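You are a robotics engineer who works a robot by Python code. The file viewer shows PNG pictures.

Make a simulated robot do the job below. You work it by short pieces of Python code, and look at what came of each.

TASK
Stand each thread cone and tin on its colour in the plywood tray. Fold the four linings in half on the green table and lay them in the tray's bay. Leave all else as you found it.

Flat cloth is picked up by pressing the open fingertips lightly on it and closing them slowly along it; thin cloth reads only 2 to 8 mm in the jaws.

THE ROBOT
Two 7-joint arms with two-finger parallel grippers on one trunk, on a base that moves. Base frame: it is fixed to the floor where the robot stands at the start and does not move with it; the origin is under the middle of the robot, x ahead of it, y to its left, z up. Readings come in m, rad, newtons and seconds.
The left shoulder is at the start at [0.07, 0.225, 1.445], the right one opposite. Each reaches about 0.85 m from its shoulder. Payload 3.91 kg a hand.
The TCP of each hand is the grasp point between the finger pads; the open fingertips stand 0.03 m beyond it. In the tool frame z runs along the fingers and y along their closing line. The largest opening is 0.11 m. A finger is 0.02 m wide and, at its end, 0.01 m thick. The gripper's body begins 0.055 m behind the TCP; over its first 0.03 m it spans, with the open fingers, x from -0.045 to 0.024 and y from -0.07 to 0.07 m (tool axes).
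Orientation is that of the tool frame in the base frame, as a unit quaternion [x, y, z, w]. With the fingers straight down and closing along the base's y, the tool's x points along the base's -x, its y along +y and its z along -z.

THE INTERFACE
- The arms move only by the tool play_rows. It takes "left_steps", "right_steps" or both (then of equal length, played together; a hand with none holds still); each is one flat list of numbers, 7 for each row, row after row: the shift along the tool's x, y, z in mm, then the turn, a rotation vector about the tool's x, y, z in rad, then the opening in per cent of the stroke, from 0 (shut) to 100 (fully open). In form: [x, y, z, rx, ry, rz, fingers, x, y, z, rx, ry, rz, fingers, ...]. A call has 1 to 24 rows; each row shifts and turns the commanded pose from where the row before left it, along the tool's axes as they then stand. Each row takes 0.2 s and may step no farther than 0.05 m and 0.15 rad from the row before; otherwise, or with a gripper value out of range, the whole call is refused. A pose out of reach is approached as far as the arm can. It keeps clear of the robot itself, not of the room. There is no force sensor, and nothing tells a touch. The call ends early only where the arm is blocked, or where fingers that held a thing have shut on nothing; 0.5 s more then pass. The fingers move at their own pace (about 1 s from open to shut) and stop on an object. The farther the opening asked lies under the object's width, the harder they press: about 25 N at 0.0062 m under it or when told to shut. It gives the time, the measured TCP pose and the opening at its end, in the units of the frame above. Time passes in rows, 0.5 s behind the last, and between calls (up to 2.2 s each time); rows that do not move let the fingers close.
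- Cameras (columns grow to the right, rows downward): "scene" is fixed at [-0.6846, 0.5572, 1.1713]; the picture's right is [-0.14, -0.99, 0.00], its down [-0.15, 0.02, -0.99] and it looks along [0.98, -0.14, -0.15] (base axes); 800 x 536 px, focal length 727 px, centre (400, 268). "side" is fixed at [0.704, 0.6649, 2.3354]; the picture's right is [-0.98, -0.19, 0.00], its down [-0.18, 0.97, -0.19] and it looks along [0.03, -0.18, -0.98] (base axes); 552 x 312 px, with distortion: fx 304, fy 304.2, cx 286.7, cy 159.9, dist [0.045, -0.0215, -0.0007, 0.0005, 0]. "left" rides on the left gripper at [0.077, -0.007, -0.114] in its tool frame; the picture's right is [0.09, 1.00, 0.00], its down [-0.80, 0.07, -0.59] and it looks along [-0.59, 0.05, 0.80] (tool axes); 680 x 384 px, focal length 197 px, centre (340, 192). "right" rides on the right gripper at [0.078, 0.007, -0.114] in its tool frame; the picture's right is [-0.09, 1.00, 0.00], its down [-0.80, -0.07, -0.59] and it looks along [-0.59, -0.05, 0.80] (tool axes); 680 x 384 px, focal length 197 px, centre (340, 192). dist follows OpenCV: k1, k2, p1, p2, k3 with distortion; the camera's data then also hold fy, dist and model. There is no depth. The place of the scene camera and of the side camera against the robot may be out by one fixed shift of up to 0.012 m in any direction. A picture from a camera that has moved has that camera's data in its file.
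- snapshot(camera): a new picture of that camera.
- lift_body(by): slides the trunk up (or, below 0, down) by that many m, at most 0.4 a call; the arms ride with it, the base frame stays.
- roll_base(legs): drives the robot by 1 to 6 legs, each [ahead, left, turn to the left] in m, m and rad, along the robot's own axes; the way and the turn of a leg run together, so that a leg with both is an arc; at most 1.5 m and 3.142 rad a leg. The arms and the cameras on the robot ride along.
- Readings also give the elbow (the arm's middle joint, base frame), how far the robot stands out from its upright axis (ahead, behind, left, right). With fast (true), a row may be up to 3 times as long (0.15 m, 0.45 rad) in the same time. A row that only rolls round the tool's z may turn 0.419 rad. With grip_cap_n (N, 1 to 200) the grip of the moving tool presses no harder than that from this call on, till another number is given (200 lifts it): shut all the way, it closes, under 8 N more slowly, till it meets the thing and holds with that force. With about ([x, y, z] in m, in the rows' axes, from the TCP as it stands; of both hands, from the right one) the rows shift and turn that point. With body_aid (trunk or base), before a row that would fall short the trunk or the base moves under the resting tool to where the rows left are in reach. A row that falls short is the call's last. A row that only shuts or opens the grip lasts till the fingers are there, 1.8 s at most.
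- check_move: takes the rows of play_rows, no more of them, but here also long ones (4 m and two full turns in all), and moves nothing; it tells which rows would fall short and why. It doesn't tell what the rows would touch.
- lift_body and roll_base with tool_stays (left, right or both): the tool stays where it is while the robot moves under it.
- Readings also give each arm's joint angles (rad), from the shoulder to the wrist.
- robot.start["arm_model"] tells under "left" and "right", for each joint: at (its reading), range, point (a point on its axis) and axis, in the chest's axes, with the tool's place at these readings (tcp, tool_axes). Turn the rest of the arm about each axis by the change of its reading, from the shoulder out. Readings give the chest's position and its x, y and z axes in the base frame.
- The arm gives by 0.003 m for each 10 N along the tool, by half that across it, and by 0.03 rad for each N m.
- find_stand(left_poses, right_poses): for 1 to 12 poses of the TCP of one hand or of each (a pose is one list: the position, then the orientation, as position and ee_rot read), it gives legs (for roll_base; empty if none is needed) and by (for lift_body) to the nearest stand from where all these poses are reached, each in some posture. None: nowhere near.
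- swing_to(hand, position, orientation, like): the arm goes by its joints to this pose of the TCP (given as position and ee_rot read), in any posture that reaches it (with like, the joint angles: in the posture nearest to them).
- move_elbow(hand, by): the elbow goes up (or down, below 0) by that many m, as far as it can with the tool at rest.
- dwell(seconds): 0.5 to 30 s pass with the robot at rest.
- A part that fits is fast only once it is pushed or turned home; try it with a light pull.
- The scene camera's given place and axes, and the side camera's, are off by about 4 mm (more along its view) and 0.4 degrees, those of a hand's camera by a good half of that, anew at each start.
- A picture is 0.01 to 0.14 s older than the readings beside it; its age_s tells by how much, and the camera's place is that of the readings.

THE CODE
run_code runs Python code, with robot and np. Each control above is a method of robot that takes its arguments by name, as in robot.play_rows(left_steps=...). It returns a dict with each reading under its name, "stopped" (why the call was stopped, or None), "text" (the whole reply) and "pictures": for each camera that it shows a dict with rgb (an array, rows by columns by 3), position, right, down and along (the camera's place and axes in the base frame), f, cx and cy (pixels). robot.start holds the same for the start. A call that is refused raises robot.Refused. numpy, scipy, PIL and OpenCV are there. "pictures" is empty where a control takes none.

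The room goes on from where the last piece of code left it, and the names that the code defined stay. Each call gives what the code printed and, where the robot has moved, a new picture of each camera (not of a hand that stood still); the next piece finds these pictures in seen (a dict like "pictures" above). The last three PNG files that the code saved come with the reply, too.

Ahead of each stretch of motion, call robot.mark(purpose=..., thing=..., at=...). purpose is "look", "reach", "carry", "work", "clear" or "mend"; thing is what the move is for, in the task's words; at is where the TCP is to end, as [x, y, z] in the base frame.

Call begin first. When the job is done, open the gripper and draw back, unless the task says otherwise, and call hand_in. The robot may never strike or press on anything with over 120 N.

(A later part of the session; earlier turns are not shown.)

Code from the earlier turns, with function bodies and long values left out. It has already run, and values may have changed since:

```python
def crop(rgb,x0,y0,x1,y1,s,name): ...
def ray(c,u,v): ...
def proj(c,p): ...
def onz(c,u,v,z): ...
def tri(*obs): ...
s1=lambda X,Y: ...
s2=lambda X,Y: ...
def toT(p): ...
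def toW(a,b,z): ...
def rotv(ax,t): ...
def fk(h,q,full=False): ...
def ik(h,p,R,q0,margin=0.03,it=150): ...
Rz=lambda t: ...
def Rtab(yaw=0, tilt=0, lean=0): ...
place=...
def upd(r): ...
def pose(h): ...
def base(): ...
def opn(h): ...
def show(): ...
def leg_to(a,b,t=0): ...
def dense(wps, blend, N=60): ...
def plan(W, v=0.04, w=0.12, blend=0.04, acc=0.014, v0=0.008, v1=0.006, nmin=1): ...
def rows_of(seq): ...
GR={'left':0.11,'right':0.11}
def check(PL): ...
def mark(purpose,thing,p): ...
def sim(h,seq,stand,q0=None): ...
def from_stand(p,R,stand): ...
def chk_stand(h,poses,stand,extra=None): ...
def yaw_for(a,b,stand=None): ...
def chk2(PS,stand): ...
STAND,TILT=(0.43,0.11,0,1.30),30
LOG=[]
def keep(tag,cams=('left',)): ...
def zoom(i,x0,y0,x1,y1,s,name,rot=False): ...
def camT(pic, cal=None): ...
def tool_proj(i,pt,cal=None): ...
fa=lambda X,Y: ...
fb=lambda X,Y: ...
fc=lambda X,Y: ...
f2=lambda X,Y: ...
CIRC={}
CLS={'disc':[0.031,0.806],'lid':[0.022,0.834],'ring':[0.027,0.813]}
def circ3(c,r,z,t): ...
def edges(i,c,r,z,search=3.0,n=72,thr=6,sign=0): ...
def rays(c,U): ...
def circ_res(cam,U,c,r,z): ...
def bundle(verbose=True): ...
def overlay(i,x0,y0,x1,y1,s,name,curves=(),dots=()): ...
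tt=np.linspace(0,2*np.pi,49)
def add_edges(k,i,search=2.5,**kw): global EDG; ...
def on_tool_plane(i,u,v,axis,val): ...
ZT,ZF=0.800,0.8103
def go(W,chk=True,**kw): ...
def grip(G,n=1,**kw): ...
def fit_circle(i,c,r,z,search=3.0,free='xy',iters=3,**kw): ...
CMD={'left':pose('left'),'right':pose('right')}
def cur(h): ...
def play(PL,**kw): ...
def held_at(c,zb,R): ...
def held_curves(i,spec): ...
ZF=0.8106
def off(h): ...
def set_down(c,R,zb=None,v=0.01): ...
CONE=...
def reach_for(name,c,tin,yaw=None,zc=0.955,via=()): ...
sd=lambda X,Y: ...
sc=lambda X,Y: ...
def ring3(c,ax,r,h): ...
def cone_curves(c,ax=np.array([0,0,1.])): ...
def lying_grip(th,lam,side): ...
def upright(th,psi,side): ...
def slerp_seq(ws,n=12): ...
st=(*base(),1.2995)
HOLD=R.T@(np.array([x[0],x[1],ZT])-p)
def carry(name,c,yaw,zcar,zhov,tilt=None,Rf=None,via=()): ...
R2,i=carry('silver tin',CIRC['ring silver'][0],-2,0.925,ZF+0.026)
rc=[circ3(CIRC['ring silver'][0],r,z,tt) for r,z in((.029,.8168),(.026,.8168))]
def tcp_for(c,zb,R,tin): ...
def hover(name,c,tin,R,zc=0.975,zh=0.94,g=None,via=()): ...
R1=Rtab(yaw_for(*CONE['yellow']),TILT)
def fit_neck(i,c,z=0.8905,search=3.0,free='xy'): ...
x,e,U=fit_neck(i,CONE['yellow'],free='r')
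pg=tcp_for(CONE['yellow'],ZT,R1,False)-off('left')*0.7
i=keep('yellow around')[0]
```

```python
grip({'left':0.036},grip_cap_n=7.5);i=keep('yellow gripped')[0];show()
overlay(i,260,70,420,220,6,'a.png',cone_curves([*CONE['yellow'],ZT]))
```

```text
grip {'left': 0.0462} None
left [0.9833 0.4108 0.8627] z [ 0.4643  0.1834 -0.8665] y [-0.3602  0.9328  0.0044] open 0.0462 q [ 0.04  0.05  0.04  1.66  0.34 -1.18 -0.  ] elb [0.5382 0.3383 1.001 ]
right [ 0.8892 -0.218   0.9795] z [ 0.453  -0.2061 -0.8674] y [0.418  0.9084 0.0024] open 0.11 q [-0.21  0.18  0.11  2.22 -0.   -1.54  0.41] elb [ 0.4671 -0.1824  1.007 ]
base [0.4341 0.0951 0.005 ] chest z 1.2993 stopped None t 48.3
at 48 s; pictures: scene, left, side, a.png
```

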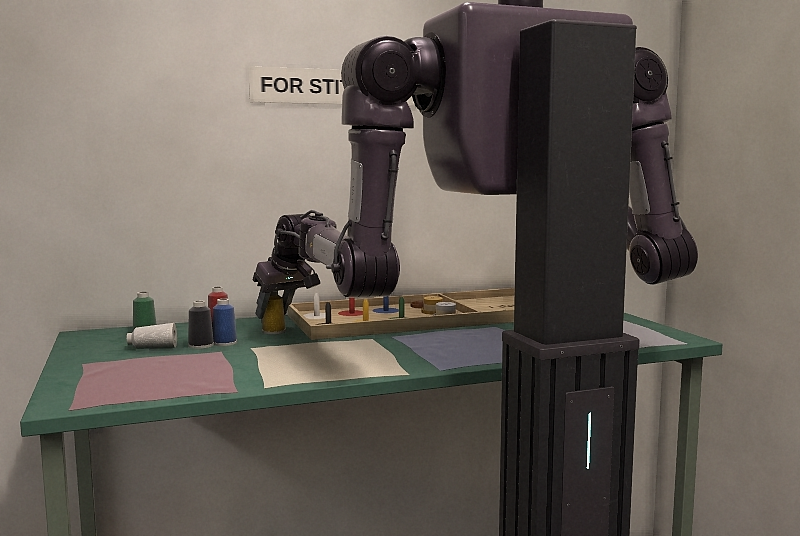

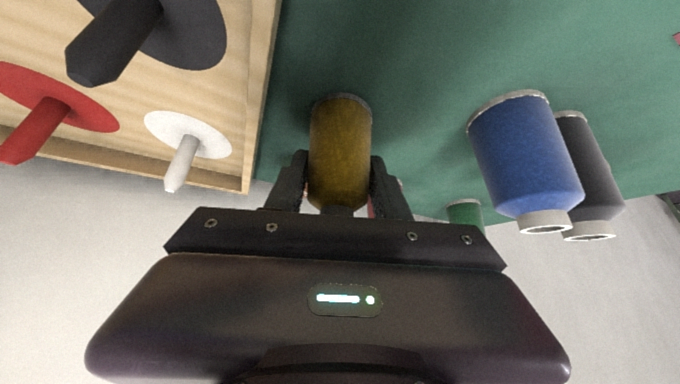

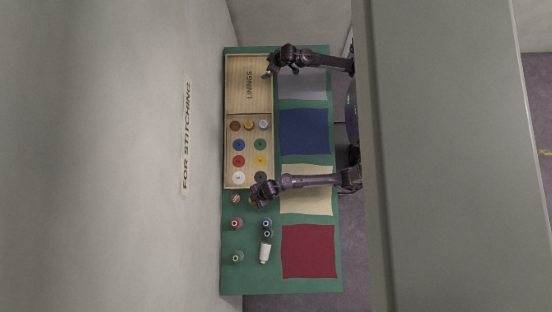

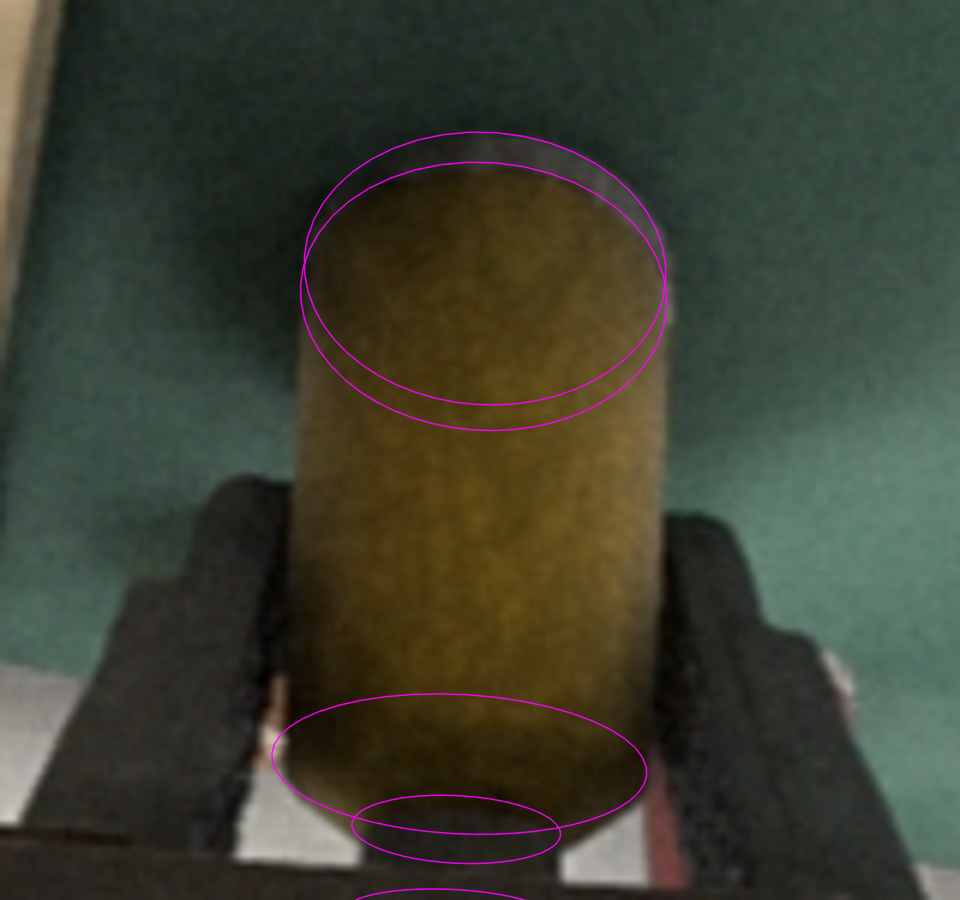

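```python
def set_hold(c):
    global HOLD,HAX
    p,R=pose('left');HOLD=R.T@(np.array([c[0],c[1],ZT])-p);print('hold',HOLD);HOLD[1]=0.0003;HAX=R.T@np.array([0,0,1.])
def carry(name,c,yaw,zcar,zhov,tilt=None,Rf=None,via=(),cap=12):
    R2=Rtab(yaw,TILT if tilt is None else tilt) if Rf is None else Rf;g=GR['left'];p,R=CMD['left'];zb=(p+R@HOLD)[2]
    mark('carry',name,held_at(c,ZF,R2))
    W=[(p+[0,0,zcar-zb],R,g)]+list(via)+[(held_at(c,zcar,R2),R2,g),(held_at(c,zhov,R2),R2,g)]
    kw=dict(v=[0.026]+[0.044]*(1+len(via))+[0.02],blend=[0.02]+[0.06]*len(via)+[0.035],acc=0.01)
    if len(plan({'left':[cur('left')]+W},**kw)['left'])>25:
        go({'left':W[:1]},v=0.028,grip_cap_n=cap);go({'left':W[1:]},v=kw['v'][1:],blend=kw['blend'][1:],acc=0.01)
    else: go({'left':W},grip_cap_n=cap,**kw)
    i=keep(name+' over place')[0];show();return R2,i
def peg_curves(k):
    c=CIRC['disc '+k][0];return [circ3(c,*CLS['disc'],tt),circ3(c,.006,ZF,tt),circ3(c,.006,ZF+.044,tt),circ3(c,.003,ZF+.052,tt)]
def view_held(i,k):
    p,R=LOG[i]['pose'];print('cone base',p+R@HOLD,'axis',R@HAX,'peg',CIRC['disc '+k][0],'disc seen',fit_circle(i,CIRC['disc '+k][0],*CLS['disc'],search=1.5)[:2])
    im=LOG[i];overlay(i,260,10,420,220,6,'a.png',cone_curves(p+R@HOLD,R@HAX)+peg_curves(k))
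set_hold(CONE['yellow'])
R2,i=carry('yellow cone',CIRC['disc yellow'][0],yaw_for(*place['yellow']),0.897,0.88);view_held(i,'yellow')
```

```text
hold [ 0.0284 -0.0008  0.056 ]
left rows 12 err mm [-1.2 -1.1 -0.4] rot [ 0.005  0.    -0.003] open 0.046
left [0.9493 0.2107 0.9423] z [ 0.4961  0.0633 -0.8659] y [-0.1177  0.993   0.0052] open 0.046 q [ 0.18  0.29 -0.66  1.91  0.5  -1.49  0.31] elb [0.5746 0.398  1.016 ]
right [ 0.8892 -0.2183  0.9794] z [ 0.453  -0.2061 -0.8674] y [0.418  0.9084 0.0024] open 0.11 q [-0.21  0.18  0.11  2.22 -0.   -1.54  0.41] elb [ 0.4671 -0.1824  1.007 ]
base [0.4341 0.0951 0.005 ] chest z 1.2994 stopped None t 51.1
cone base [0.9525 0.2117 0.8796] axis [-0.001  -0.0009  1.    ] peg [0.9538 0.2125] disc seen (array([0.9537, 0.2126, 0.8108, 0.0326]), 0.17)
at 51 s; pictures: scene, left, side, a.png
```

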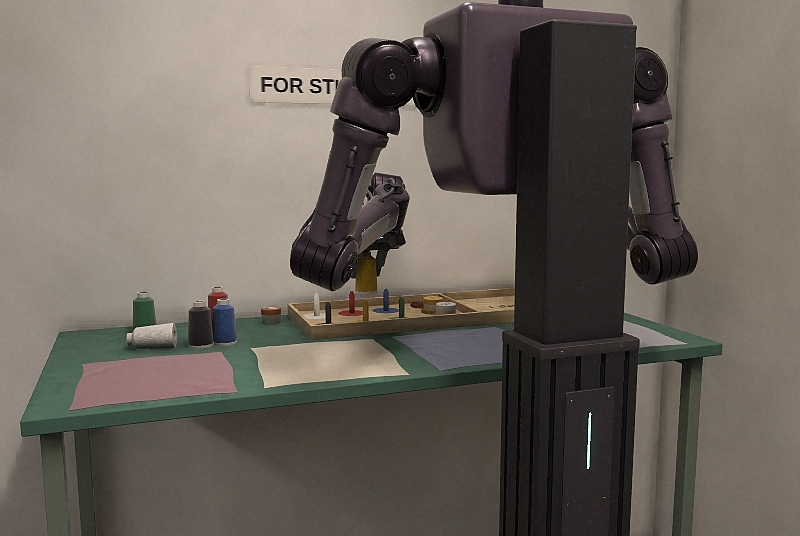

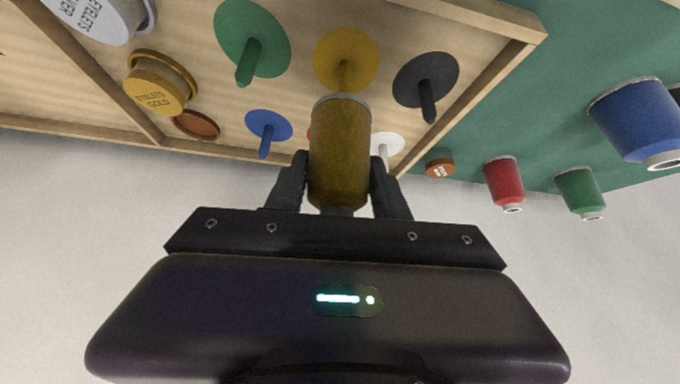

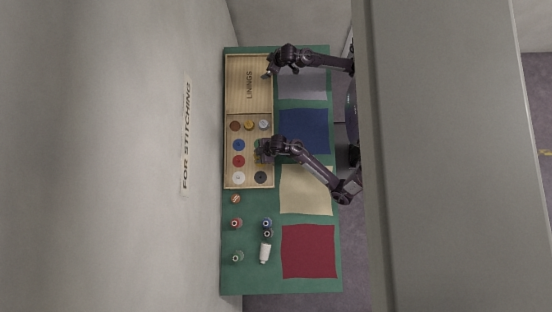

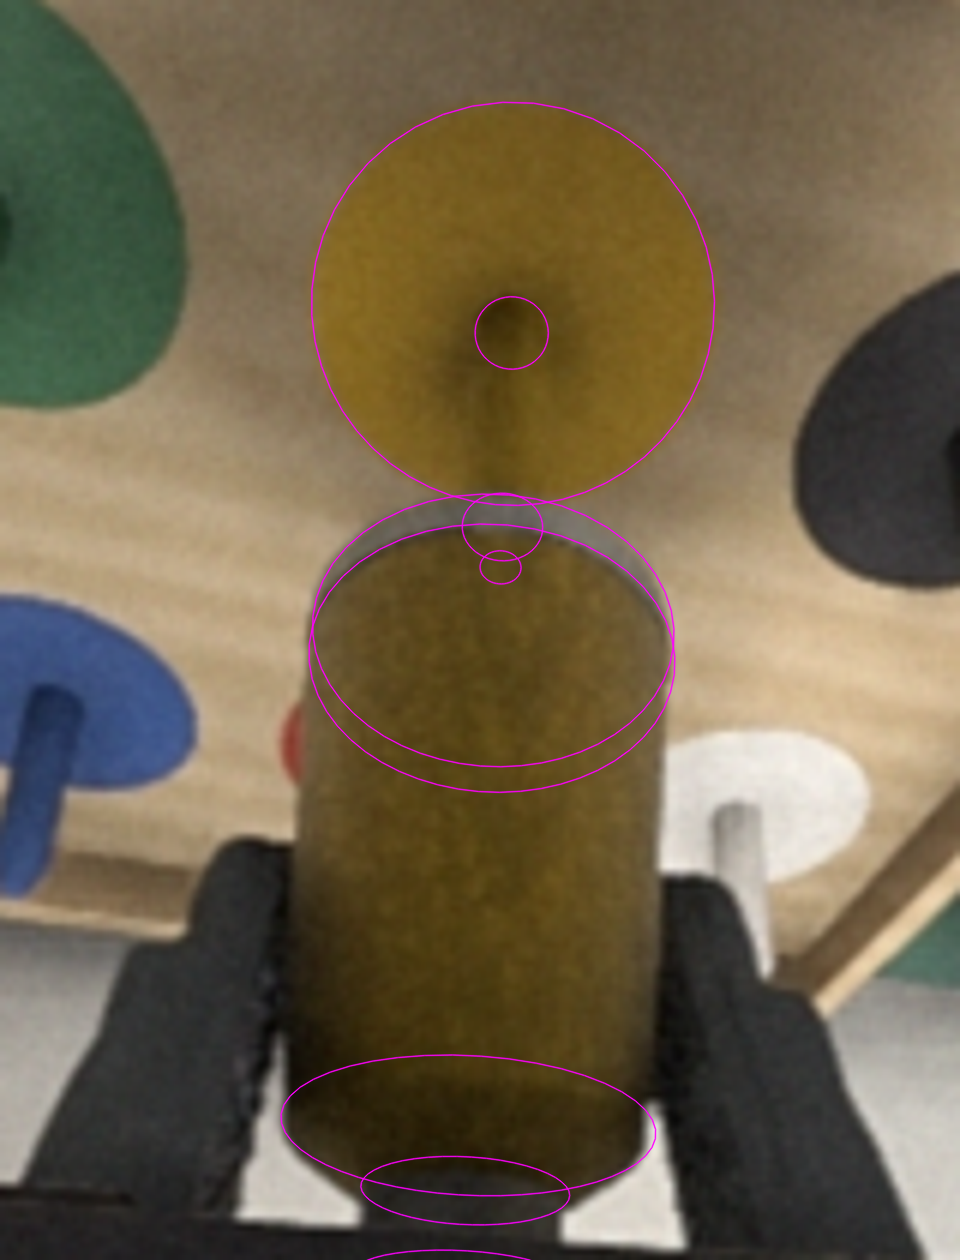

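```python
HOLD[1]=0.0
def onto_peg(k,R):
    c=CIRC['disc '+k][0];o=off('left')*[0.8,0.8,0.5];g=GR['left']
    go({'left':[(held_at(c,0.870,R)-o,R,g),(held_at(c,ZF+0.0003,R)-o,R,g)]},v=[0.008,0.013],blend=0.003,v1=0.003)
    i=keep(k+' on peg')[0];view_held(i,k);return i
i=onto_peg('yellow',R2)
```

```text
left rows 7 err mm [-0.9 -0.6  0.2] rot [ 0.002 -0.006  0.   ] open 0.046
cone base [0.9542 0.2129 0.8113] axis [-0.0072  0.0023  1.    ] peg [0.9538 0.2125] disc seen (array([0.9538, 0.2126, 0.8108, 0.0326]), 0.18)
at 53 s; pictures: scene, left, side, a.png
```

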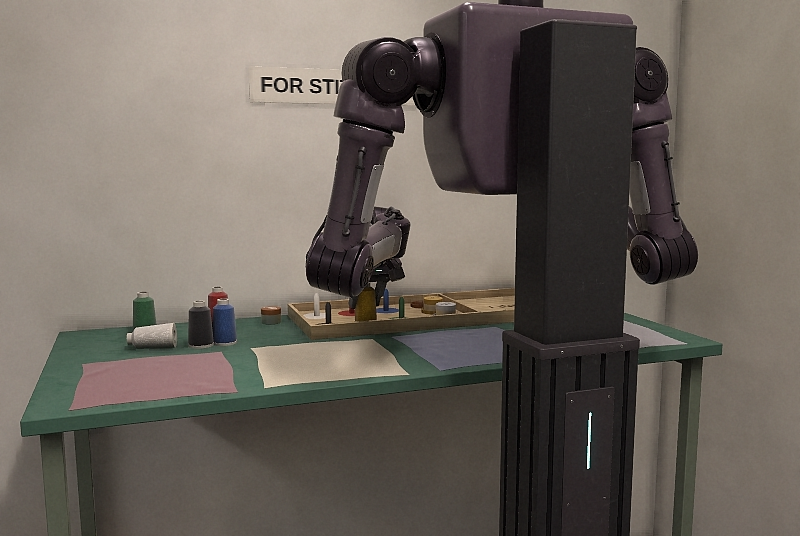

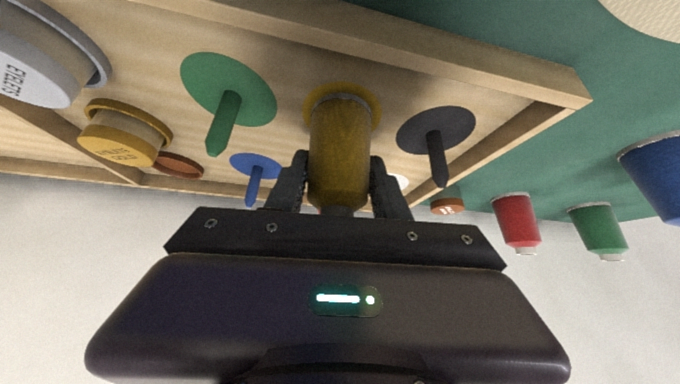

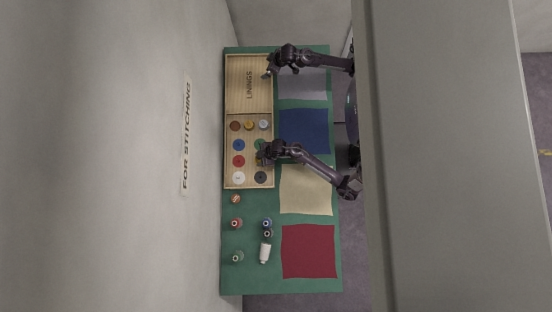

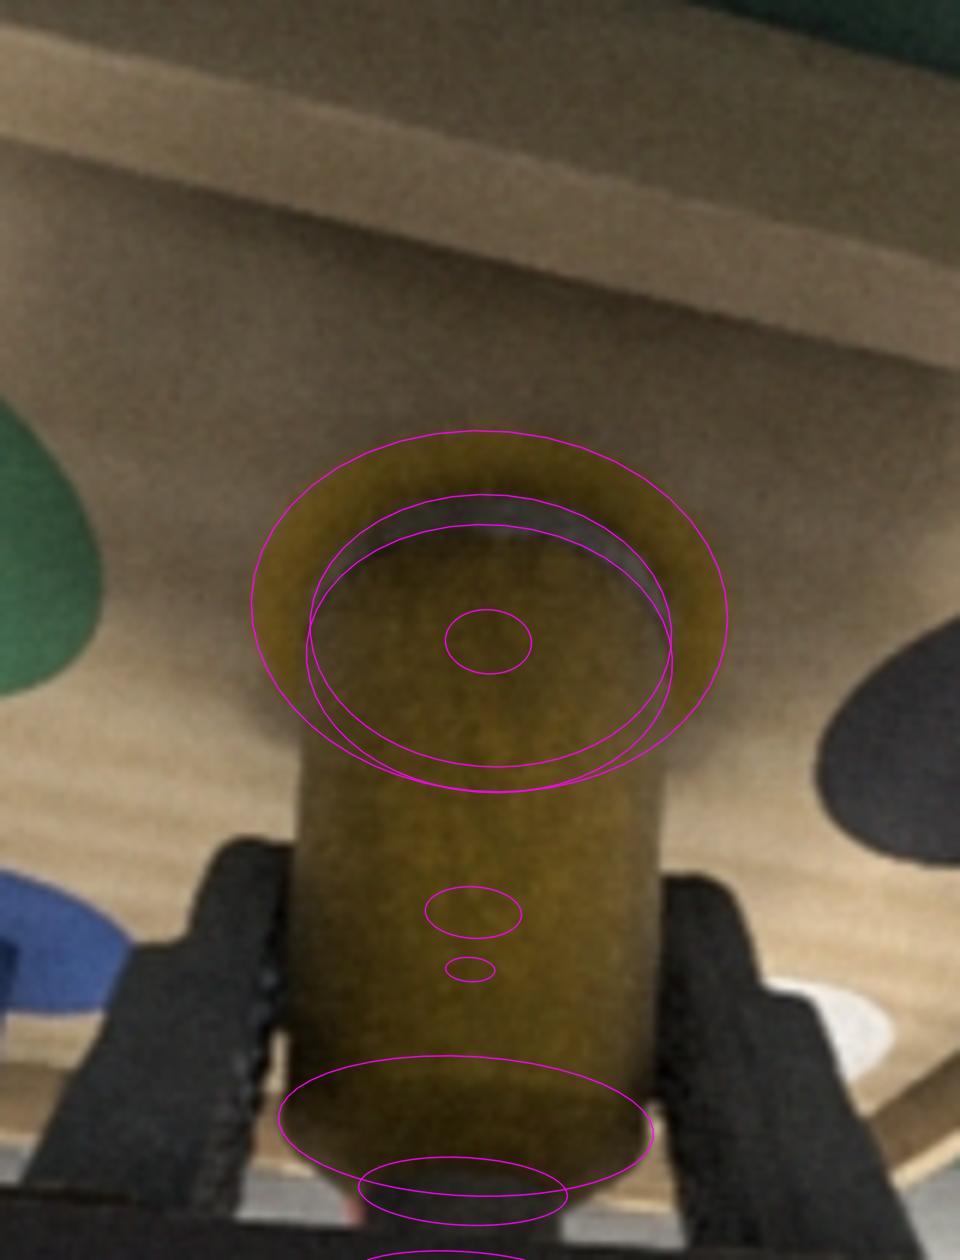

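```python
mark('clear','yellow cone',CMD['left'][0]+[0,0,0.1]);grip({'left':0.064})
c=CIRC['lid brown'][0];R1=Rtab(yaw_for(*c),TILT)
i=hover('bronze tin',c,True,R1,zc=0.975,zh=0.895,g=0.058)
x,e,U=fit_circle(i,c,*CLS['lid'],search=2);print(x,e,c)
assert np.linalg.norm(x[:2]-c)<0.003
c=x[:2];pg=tcp_for(c,ZT,R1,True)-off('left')*0.7
go({'left':[(pg,R1,GR['left'])]},v=0.015)
grip({'left':0.034},grip_cap_n=12);i=keep('bronze gripped')[0];show()
x,e,U=fit_circle(i,c,*CLS['lid'],search=2);print(x,e);set_hold(x[:2])
overlay(i,280,100,400,210,8,'a.png',[circ3(x[:2],x[3],x[2],tt),circ3(x[:2],0.0222,0.8,tt)],[U])
```

```text
grip {'left': 0.064} None
left rows 14 err mm [-1.6 -0.3  0. ] rot [ 0.001 -0.004 -0.002] open 0.058
left [1.0646 0.3981 0.895 ] z [ 0.4745  0.1682 -0.864 ] y [-0.335   0.9422 -0.0006] open 0.058 q [ 0.3   0.07 -0.02  1.43  0.3  -1.22  0.04] elb [0.6162 0.3441 1.02  ]
right [ 0.8892 -0.218   0.9795] z [ 0.453  -0.2061 -0.8674] y [0.418  0.9084 0.0024] open 0.11 q [-0.21  0.18  0.11  2.22 -0.   -1.54  0.41] elb [ 0.4671 -0.1824  1.007 ]
base [0.4341 0.0951 0.005 ] chest z 1.2994 stopped None t 56.8
[1.0752 0.4019 0.8344 0.023 ] 0.45 [1.0749 0.4016]
left rows 4 err mm [-1.5 -0.1  0.9] rot [ 0.001 -0.004 -0.002] open 0.058
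grip {'left': 0.0448} None
left [1.0659 0.3986 0.8427] z [ 0.471   0.1692 -0.8658] y [-0.3393  0.9407 -0.0007] open 0.0448 q [ 0.31  0.03  0.03  1.28  0.29 -1.07  0.02] elb [0.6176 0.3315 1.02  ]
right [ 0.889  -0.2182  0.9794] z [ 0.453  -0.2061 -0.8674] y [0.418  0.9084 0.0024] open 0.11 q [-0.21  0.18  0.11  2.22 -0.   -1.54  0.41] elb [ 0.4671 -0.1824  1.007 ]
base [0.4341 0.0951 0.005 ] chest z 1.2997 stopped None t 59.6
[1.0741 0.4014 0.8344 0.023 ] 0.26
hold [ 0.0139 -0.0001  0.0413]
at 60 s; pictures: scene, left, side, a.png
```

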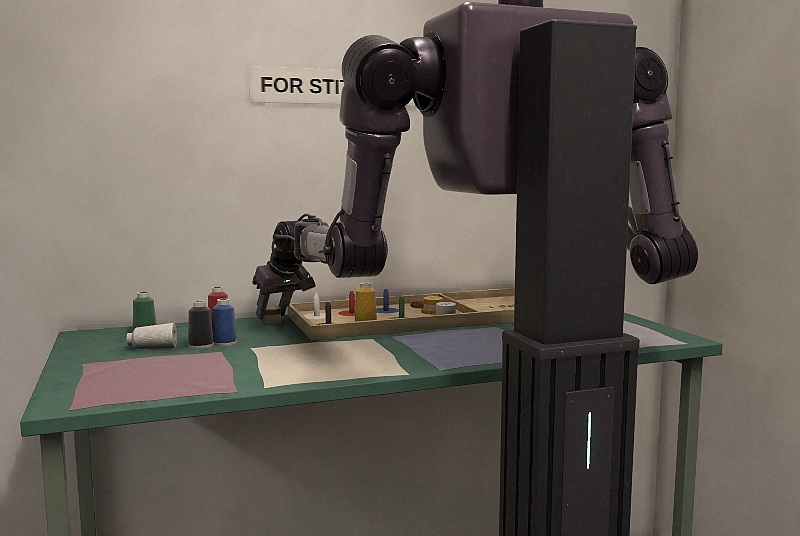

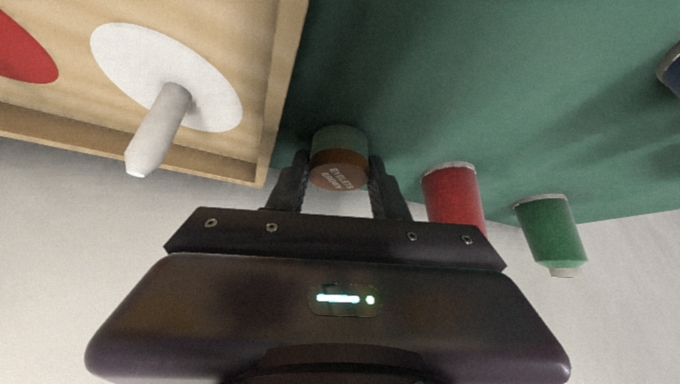

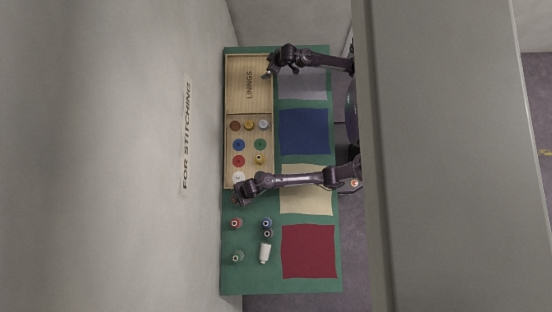

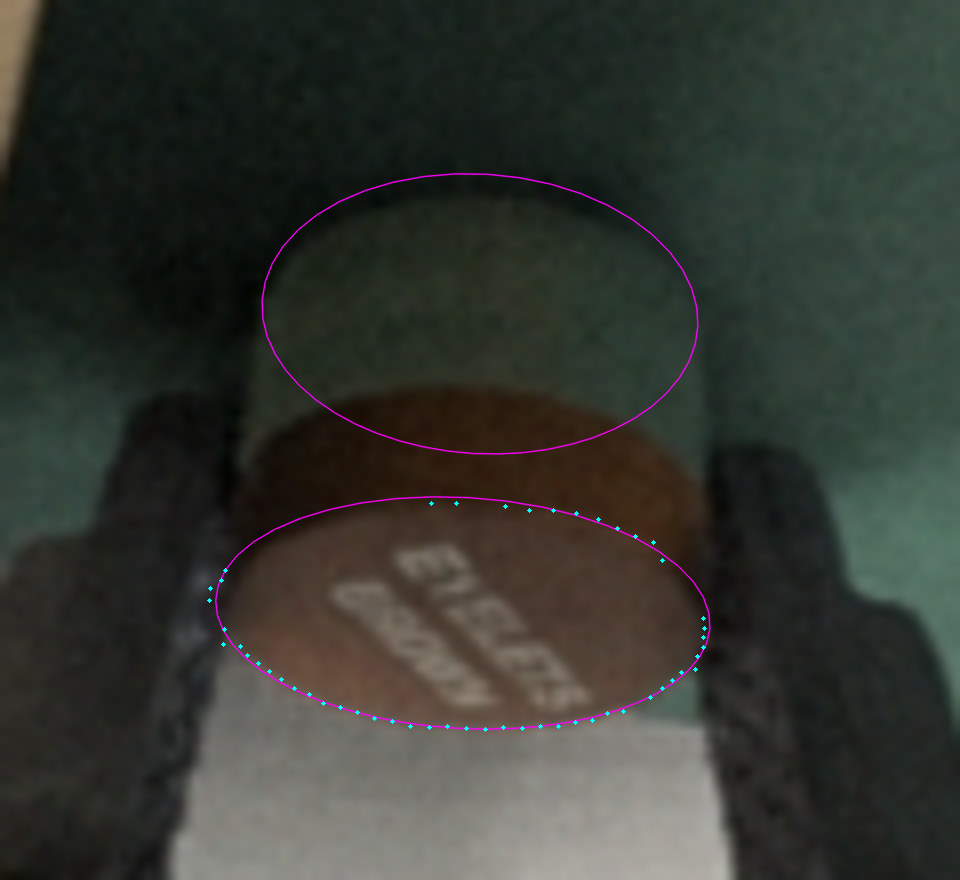

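```python
set_hold([1.0751,0.4018]);HOLD[1]=0.0001
CIRC['ring brown'][0]=np.array([1.0843,0.0275])
R2,i=carry('brown tin',CIRC['ring brown'][0],5,0.893,ZF+0.026)
rc=[circ3(CIRC['ring brown'][0],r,z,tt) for r,z in((.029,.8168),(.026,.8168))]
overlay(i,270,60,410,200,7,'a.png',rc+held_curves(i,[(.0222,0),(.023,.034)]))
```

```text
hold [ 0.013  -0.0001  0.0418]
left rows 17 err mm [-0.9 -0.4  0.1] rot [-0.001 -0.005  0.004] open 0.0448
left [1.0737 0.0262 0.8794] z [ 0.5019  0.0452 -0.8638] y [-0.0914  0.9958 -0.0009] open 0.0448 q [ 0.69 -0.18 -0.84  0.89  0.07 -1.17  0.86] elb [0.7043 0.2545 1.083 ]
right [ 0.8892 -0.2189  0.9792] z [ 0.453  -0.2061 -0.8674] y [0.418  0.9084 0.0024] open 0.11 q [-0.21  0.18  0.11  2.22 -0.   -1.54  0.41] elb [ 0.4661 -0.1821  1.007 ]
base [0.4341 0.0951 0.005 ] chest z 1.2996 stopped None t 64.5
at 65 s; pictures: scene, left, side, a.png
```

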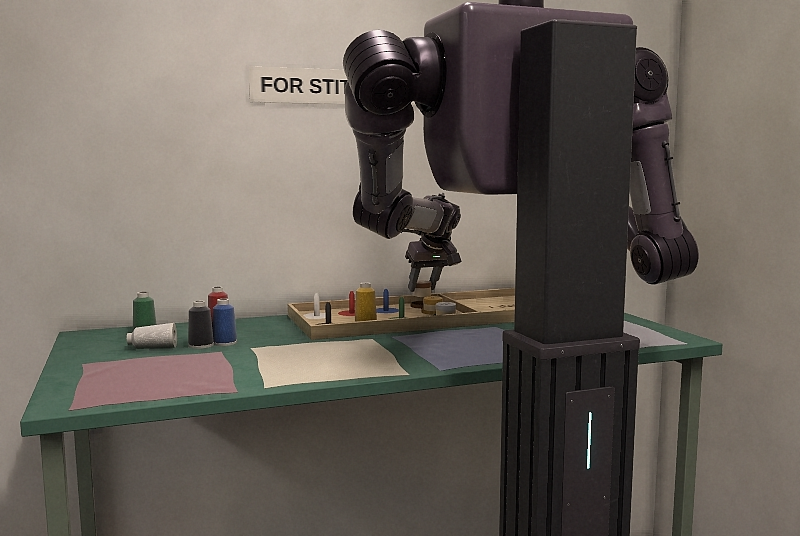

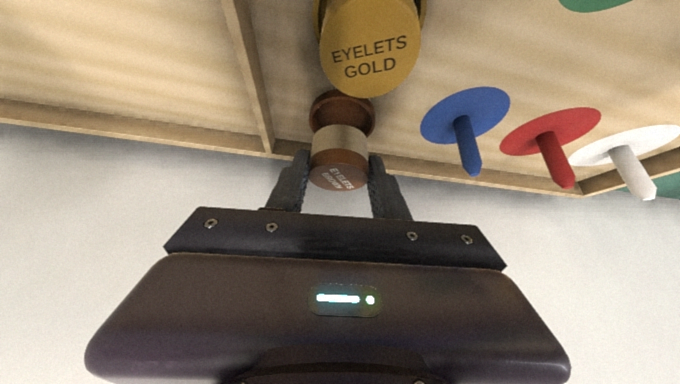

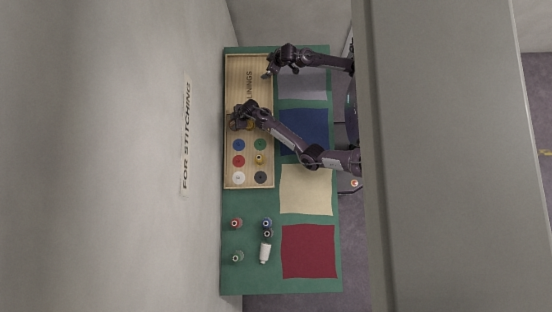

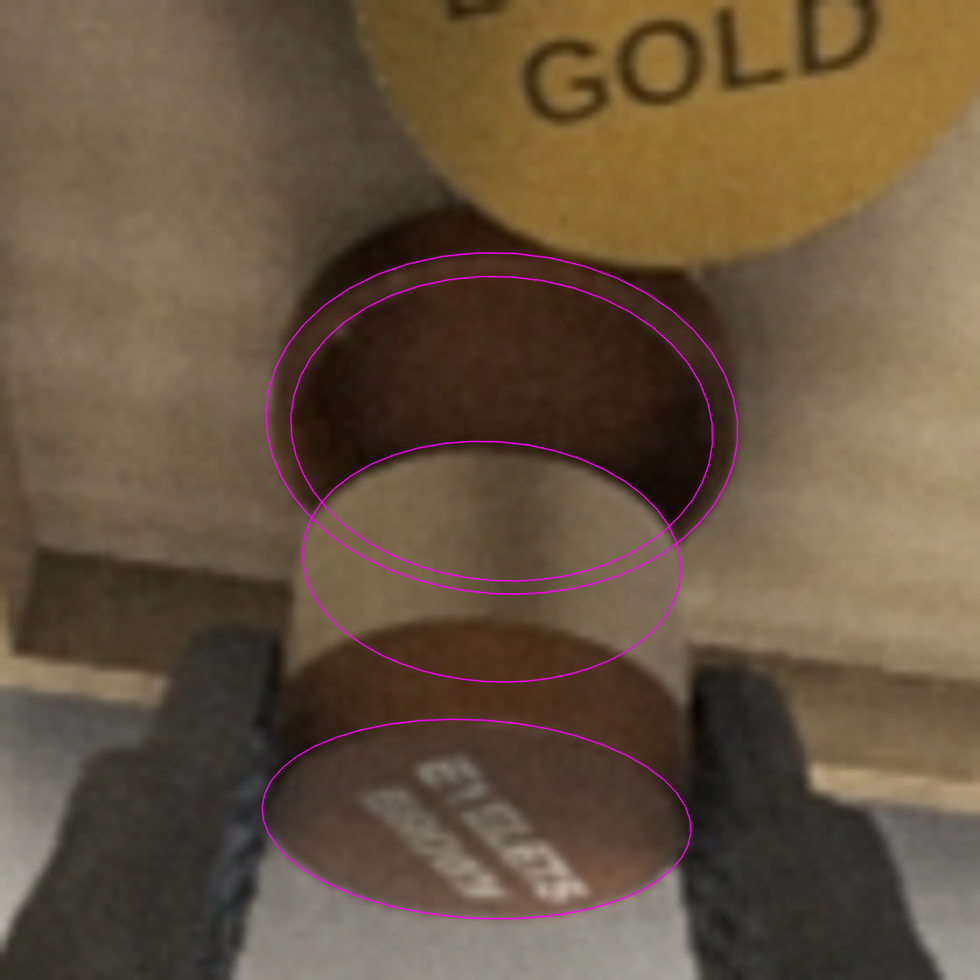

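```python
set_down(CIRC['ring brown'][0],R2,zb=ZF-0.0003)
mark('clear','brown tin',CMD['left'][0]+[0,0,0.1]);grip({'left':0.062})
def take_cone(k,R1,g=0.07,**kw):
    i=hover(k+' cone',CONE[k],False,R1,g=g,**kw)
    x,e,U=fit_neck(i,CONE[k]);print('neck',x,e,CONE[k]);assert np.linalg.norm(x[:2]-CONE[k])<0.003 and e<0.4
    CONE[k]=x[:2].copy();pg=tcp_for(CONE[k],ZT,R1,False)-off('left')*0.7
    go({'left':[(pg,R1,GR['left'])]},v=0.016)
    grip({'left':0.036},grip_cap_n=7.5);i=keep(k+' gripped')[0];show();set_hold(CONE[k]);HOLD[1]=0
    p,R=LOG[i]['pose'];overlay(i,260,70,420,220,6,'a.png',cone_curves(p+R@HOLD,R@HAX));return i
i=take_cone('red',Rtab(yaw_for(*CONE['red']),TILT))
```

```text
left rows 3 err mm [-1.3 -0.2  0.1] rot [-0.002 -0.002  0.003] open 0.0448
thing at [1.084  0.0276 0.8104] target [1.0843 0.0275]
grip {'left': 0.0617} None
left rows 19 err mm [-1.7 -0.6  1.2] rot [-0.     0.001 -0.002] open 0.0709
left [1.0668 0.5179 0.9412] z [ 0.4477  0.2211 -0.8664] y [-0.443   0.8965 -0.0001] open 0.0709 q [ 0.38  0.26  0.19  1.4  -0.2  -1.31  0.43] elb [0.6331 0.4038 1.039 ]
right [ 0.8892 -0.2177  0.9797] z [ 0.453  -0.2061 -0.8674] y [0.418  0.9084 0.0024] open 0.11 q [-0.21  0.18  0.11  2.22 -0.   -1.54  0.41] elb [ 0.4661 -0.1821  1.007 ]
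base [0.4341 0.0951 0.005 ] chest z 1.2998 stopped None t 71.2
neck [1.0712 0.5191 0.8905 0.0078] 0.2 [1.0711 0.5199]
left rows 6 err mm [-1.7 -0.1  1. ] rot [-0.    -0.001 -0.002] open 0.0709
grip {'left': 0.0439} None
left [1.0677 0.5179 0.8631] z [ 0.4497  0.2266 -0.864 ] y [-0.4491  0.8935  0.0006] open 0.0439 q [ 0.35  0.27  0.12  1.22 -0.13 -1.1   0.44] elb [0.6255 0.4065 1.036 ]
right [ 0.8892 -0.2175  0.9797] z [ 0.453  -0.2061 -0.8674] y [0.418  0.9084 0.0024] open 0.11 q [-0.21  0.18  0.11  2.22 -0.   -1.54  0.41] elb [ 0.4661 -0.1821  1.007 ]
base [0.4341 0.0951 0.005 ] chest z 1.2998 stopped None t 75.4
hold [ 0.0286 -0.0005  0.0564]
at 75 s; pictures: scene, left, side, a.png
```

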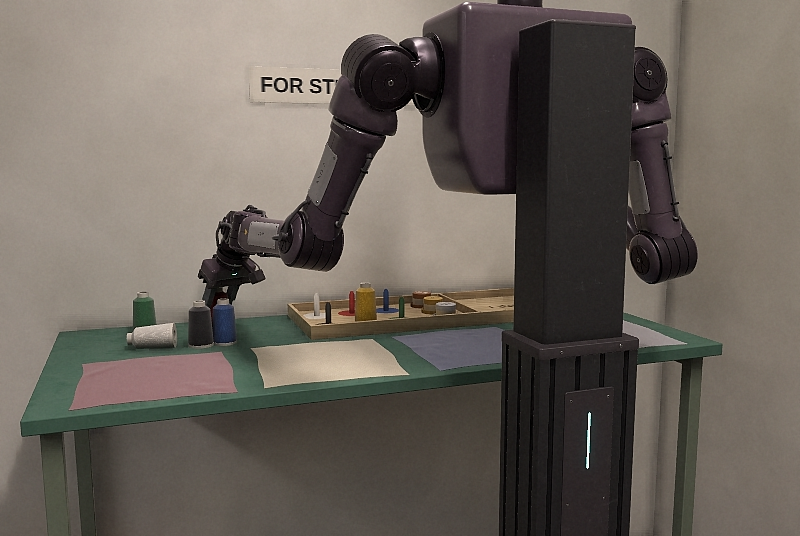

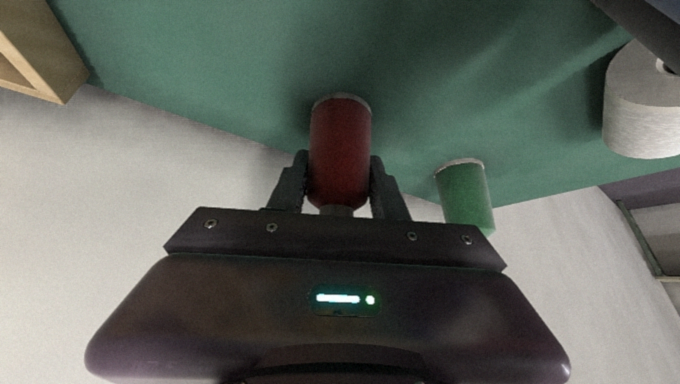

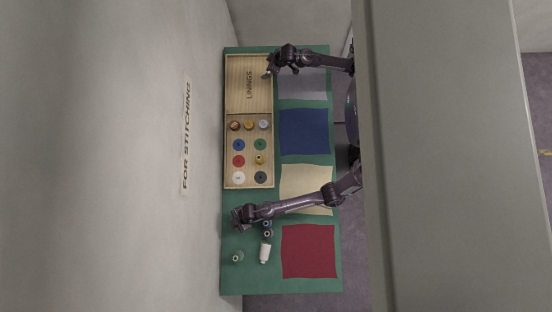

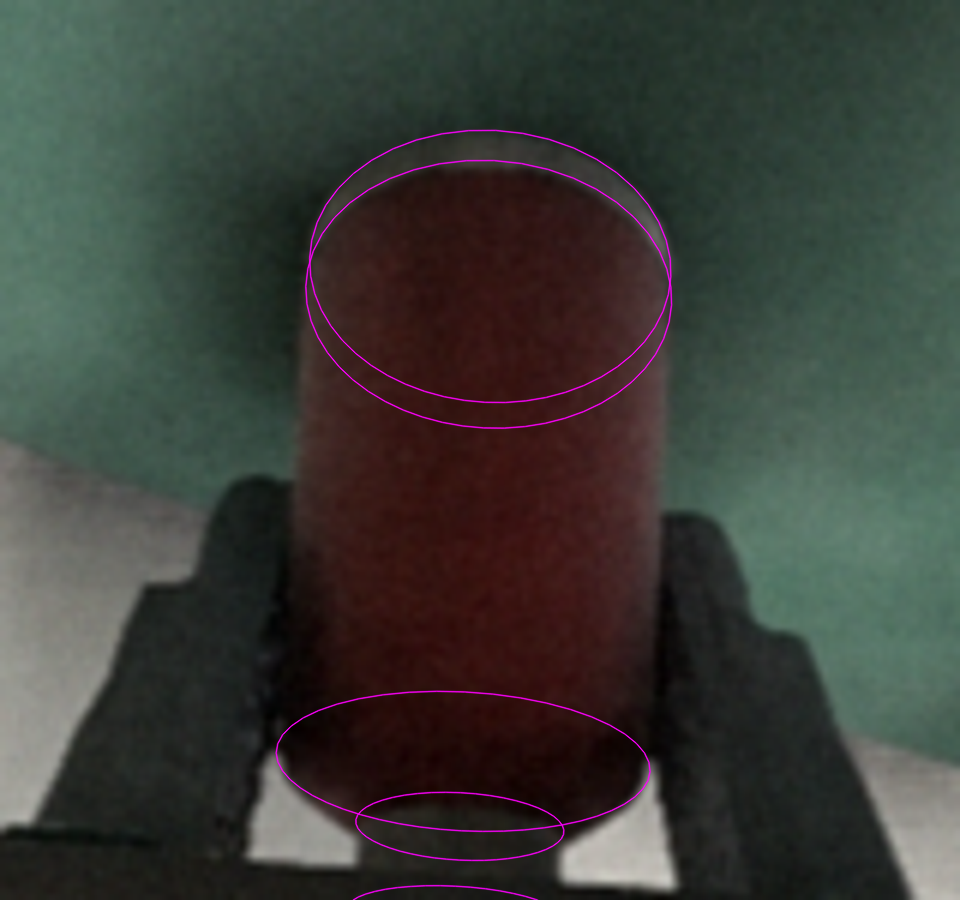

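```python
R2,i=carry('red cone',CIRC['disc red'][0],yaw_for(*place['red']),0.897,0.88);view_held(i,'red')
```

```text
left rows 14 err mm [-1.7 -0.4  0.4] rot [ 0.005 -0.001  0.003] open 0.0435
left [1.0588 0.2115 0.9435] z [ 0.4953  0.0789 -0.8651] y [-0.149   0.9888  0.0049] open 0.0435 q [ 0.42  0.13 -0.47  1.52 -0.01 -1.4   0.62] elb [0.6451 0.3542 1.035 ]
right [ 0.8893 -0.2184  0.9793] z [ 0.453  -0.2061 -0.8674] y [0.418  0.9084 0.0024] open 0.11 q [-0.21  0.18  0.11  2.22 -0.   -1.54  0.41] elb [ 0.4661 -0.1821  1.007 ]
base [0.4341 0.0951 0.005 ] chest z 1.2998 stopped None t 79.3
cone base [1.0622 0.2123 0.8804] axis [ 0.0029 -0.0039  1.    ] peg [1.0639 0.2123] disc seen (array([1.0637, 0.2125, 0.8108, 0.0326]), 0.08)
at 79 s; pictures: scene, left, side, a.png
```

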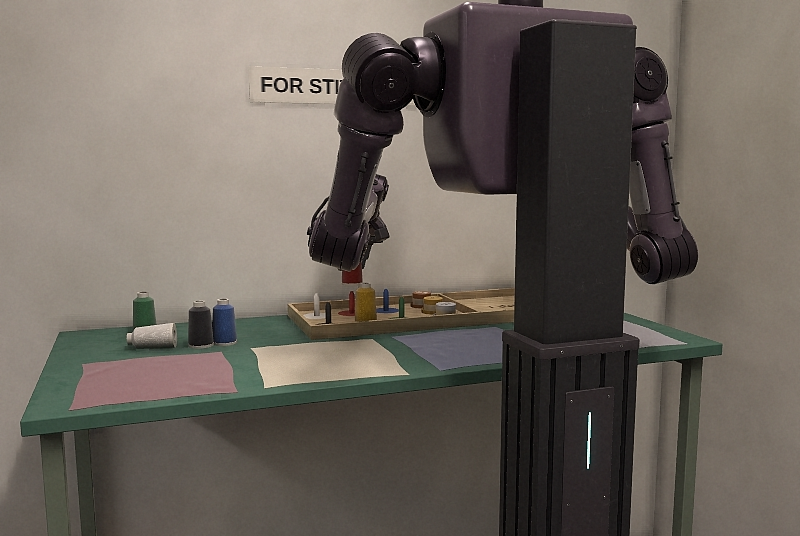

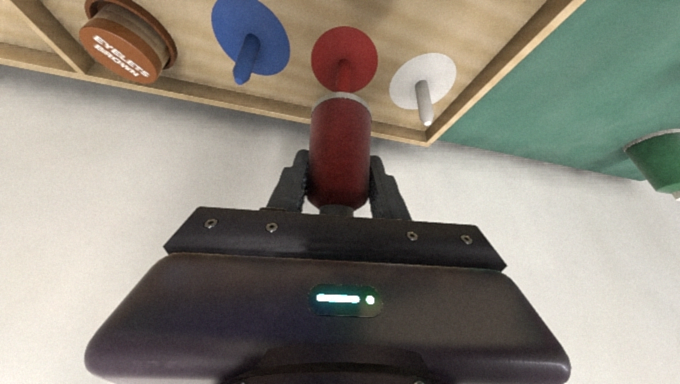

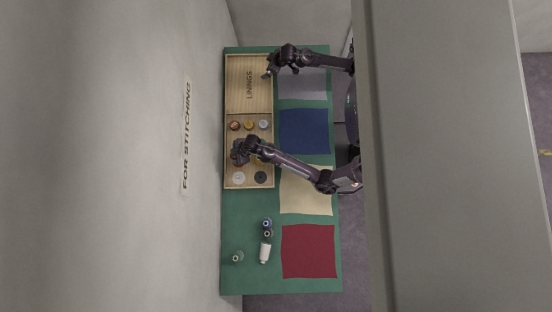

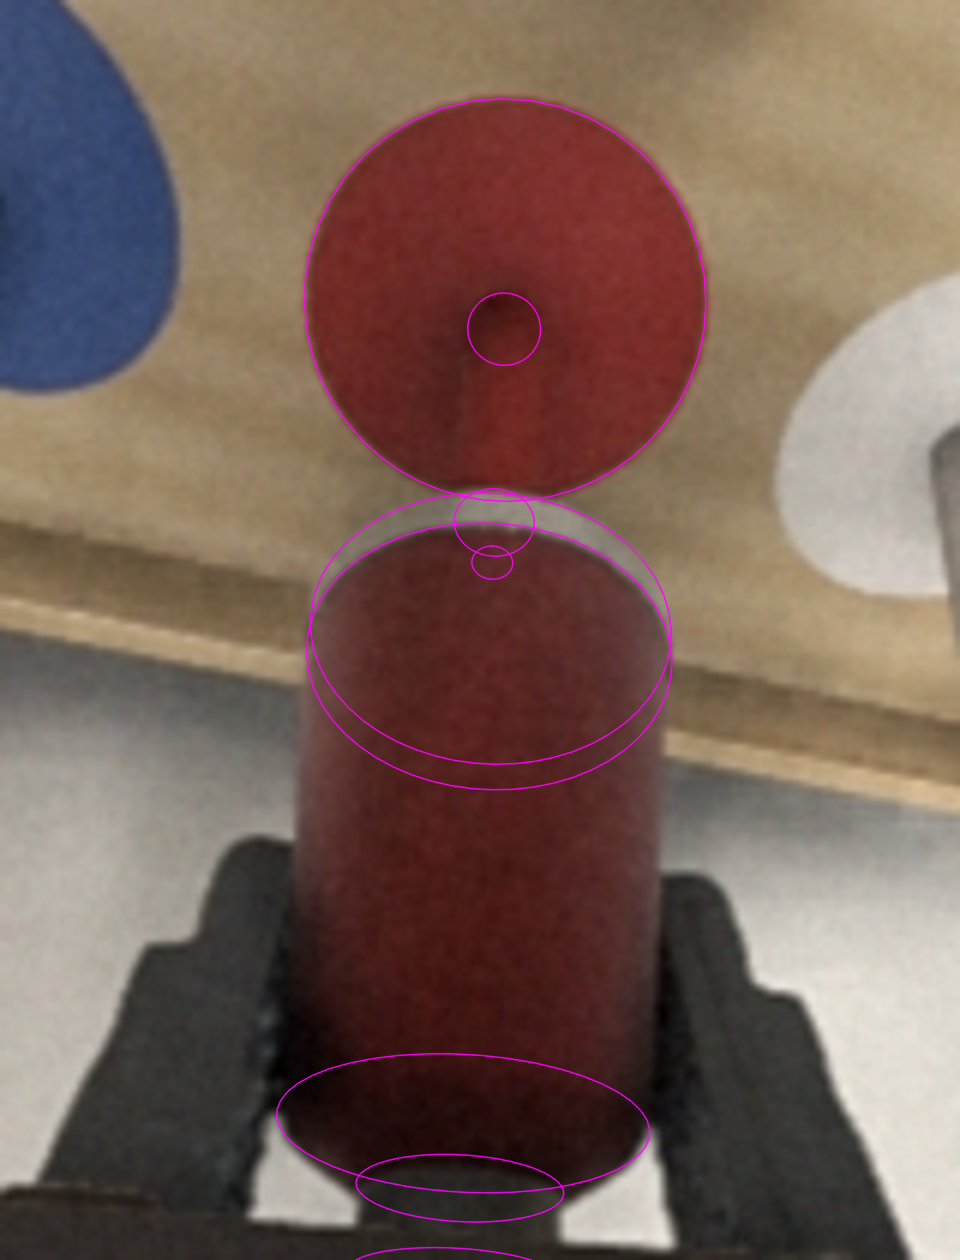

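```python
i=onto_peg('red',R2)
def chk_poses(h,ps): return robot.check_move(**{h+'_steps':[float(x) for x in rows_of([cur(h)]+[(p,R,0.06) for p,R in ps]).ravel()]})['text']
p,R=CMD['left']
for tl,y1,y2 in((15,82,20),(18,82,15),(12,85,25)):
    Ra=Rtab(y1,tl);Rb=Rtab(y2,tl);a=tcp_for(CONE['blue'],ZT,Ra,False);b=tcp_for(CIRC['disc blue'][0],ZF,Rb,False)
    ps=[(np.r_[p[:2],.98],R),(np.r_[a[:2],.975],Ra),(a,Ra),(np.r_[a[:2],.985],Ra),(np.r_[b[:2],.985],Rb),(b,Rb),(np.r_[b[:2],.98],Rb)]
    print(tl,y1,y2,chk_poses('left',ps)[:200]);sim('left',slerp_seq([(p,R)]+ps,6),st)
```

```text
left rows 7 err mm [-2.  -0.2  0.7] rot [0.005 0.001 0.003] open 0.0435
cone base [1.0632 0.2128 0.8114] axis [ 0.0049 -0.004   1.    ] peg [1.0639 0.2123] disc seen (array([1.0637, 0.2122, 0.8108, 0.0326]), 0.1)
15 82 20 every row is in reach
left maxerr 0.0002 qmin [ 0.17 -0.14 -0.49  0.93 -0.09 -1.93  0.63] qmax [ 0.7   0.39  0.09  1.74  0.31 -1.24  0.99] elb [0.57 0.27 1.02] [0.7  0.43 1.09]
18 82 15 every row is in reach
left maxerr 0.0001 qmin [ 0.16 -0.11 -0.52  1.   -0.09 -1.92  0.63] qmax [ 0.66  0.43  0.03  1.75  0.33 -1.24  1.03] elb [0.56 0.28 1.02] [0.7  0.44 1.08]
12 85 25 every row is in reach
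left maxerr 0.0001 qmin [ 0.2  -0.17 -0.49  0.86 -0.09 -1.96  0.63] qmax [ 0.73  0.36  0.13  1.72  0.32 -1.24  0.99] elb [0.58 0.26 1.02] [0.71 0.43 1.09]
at 81 s; pictures: scene, left, side, a.png
```

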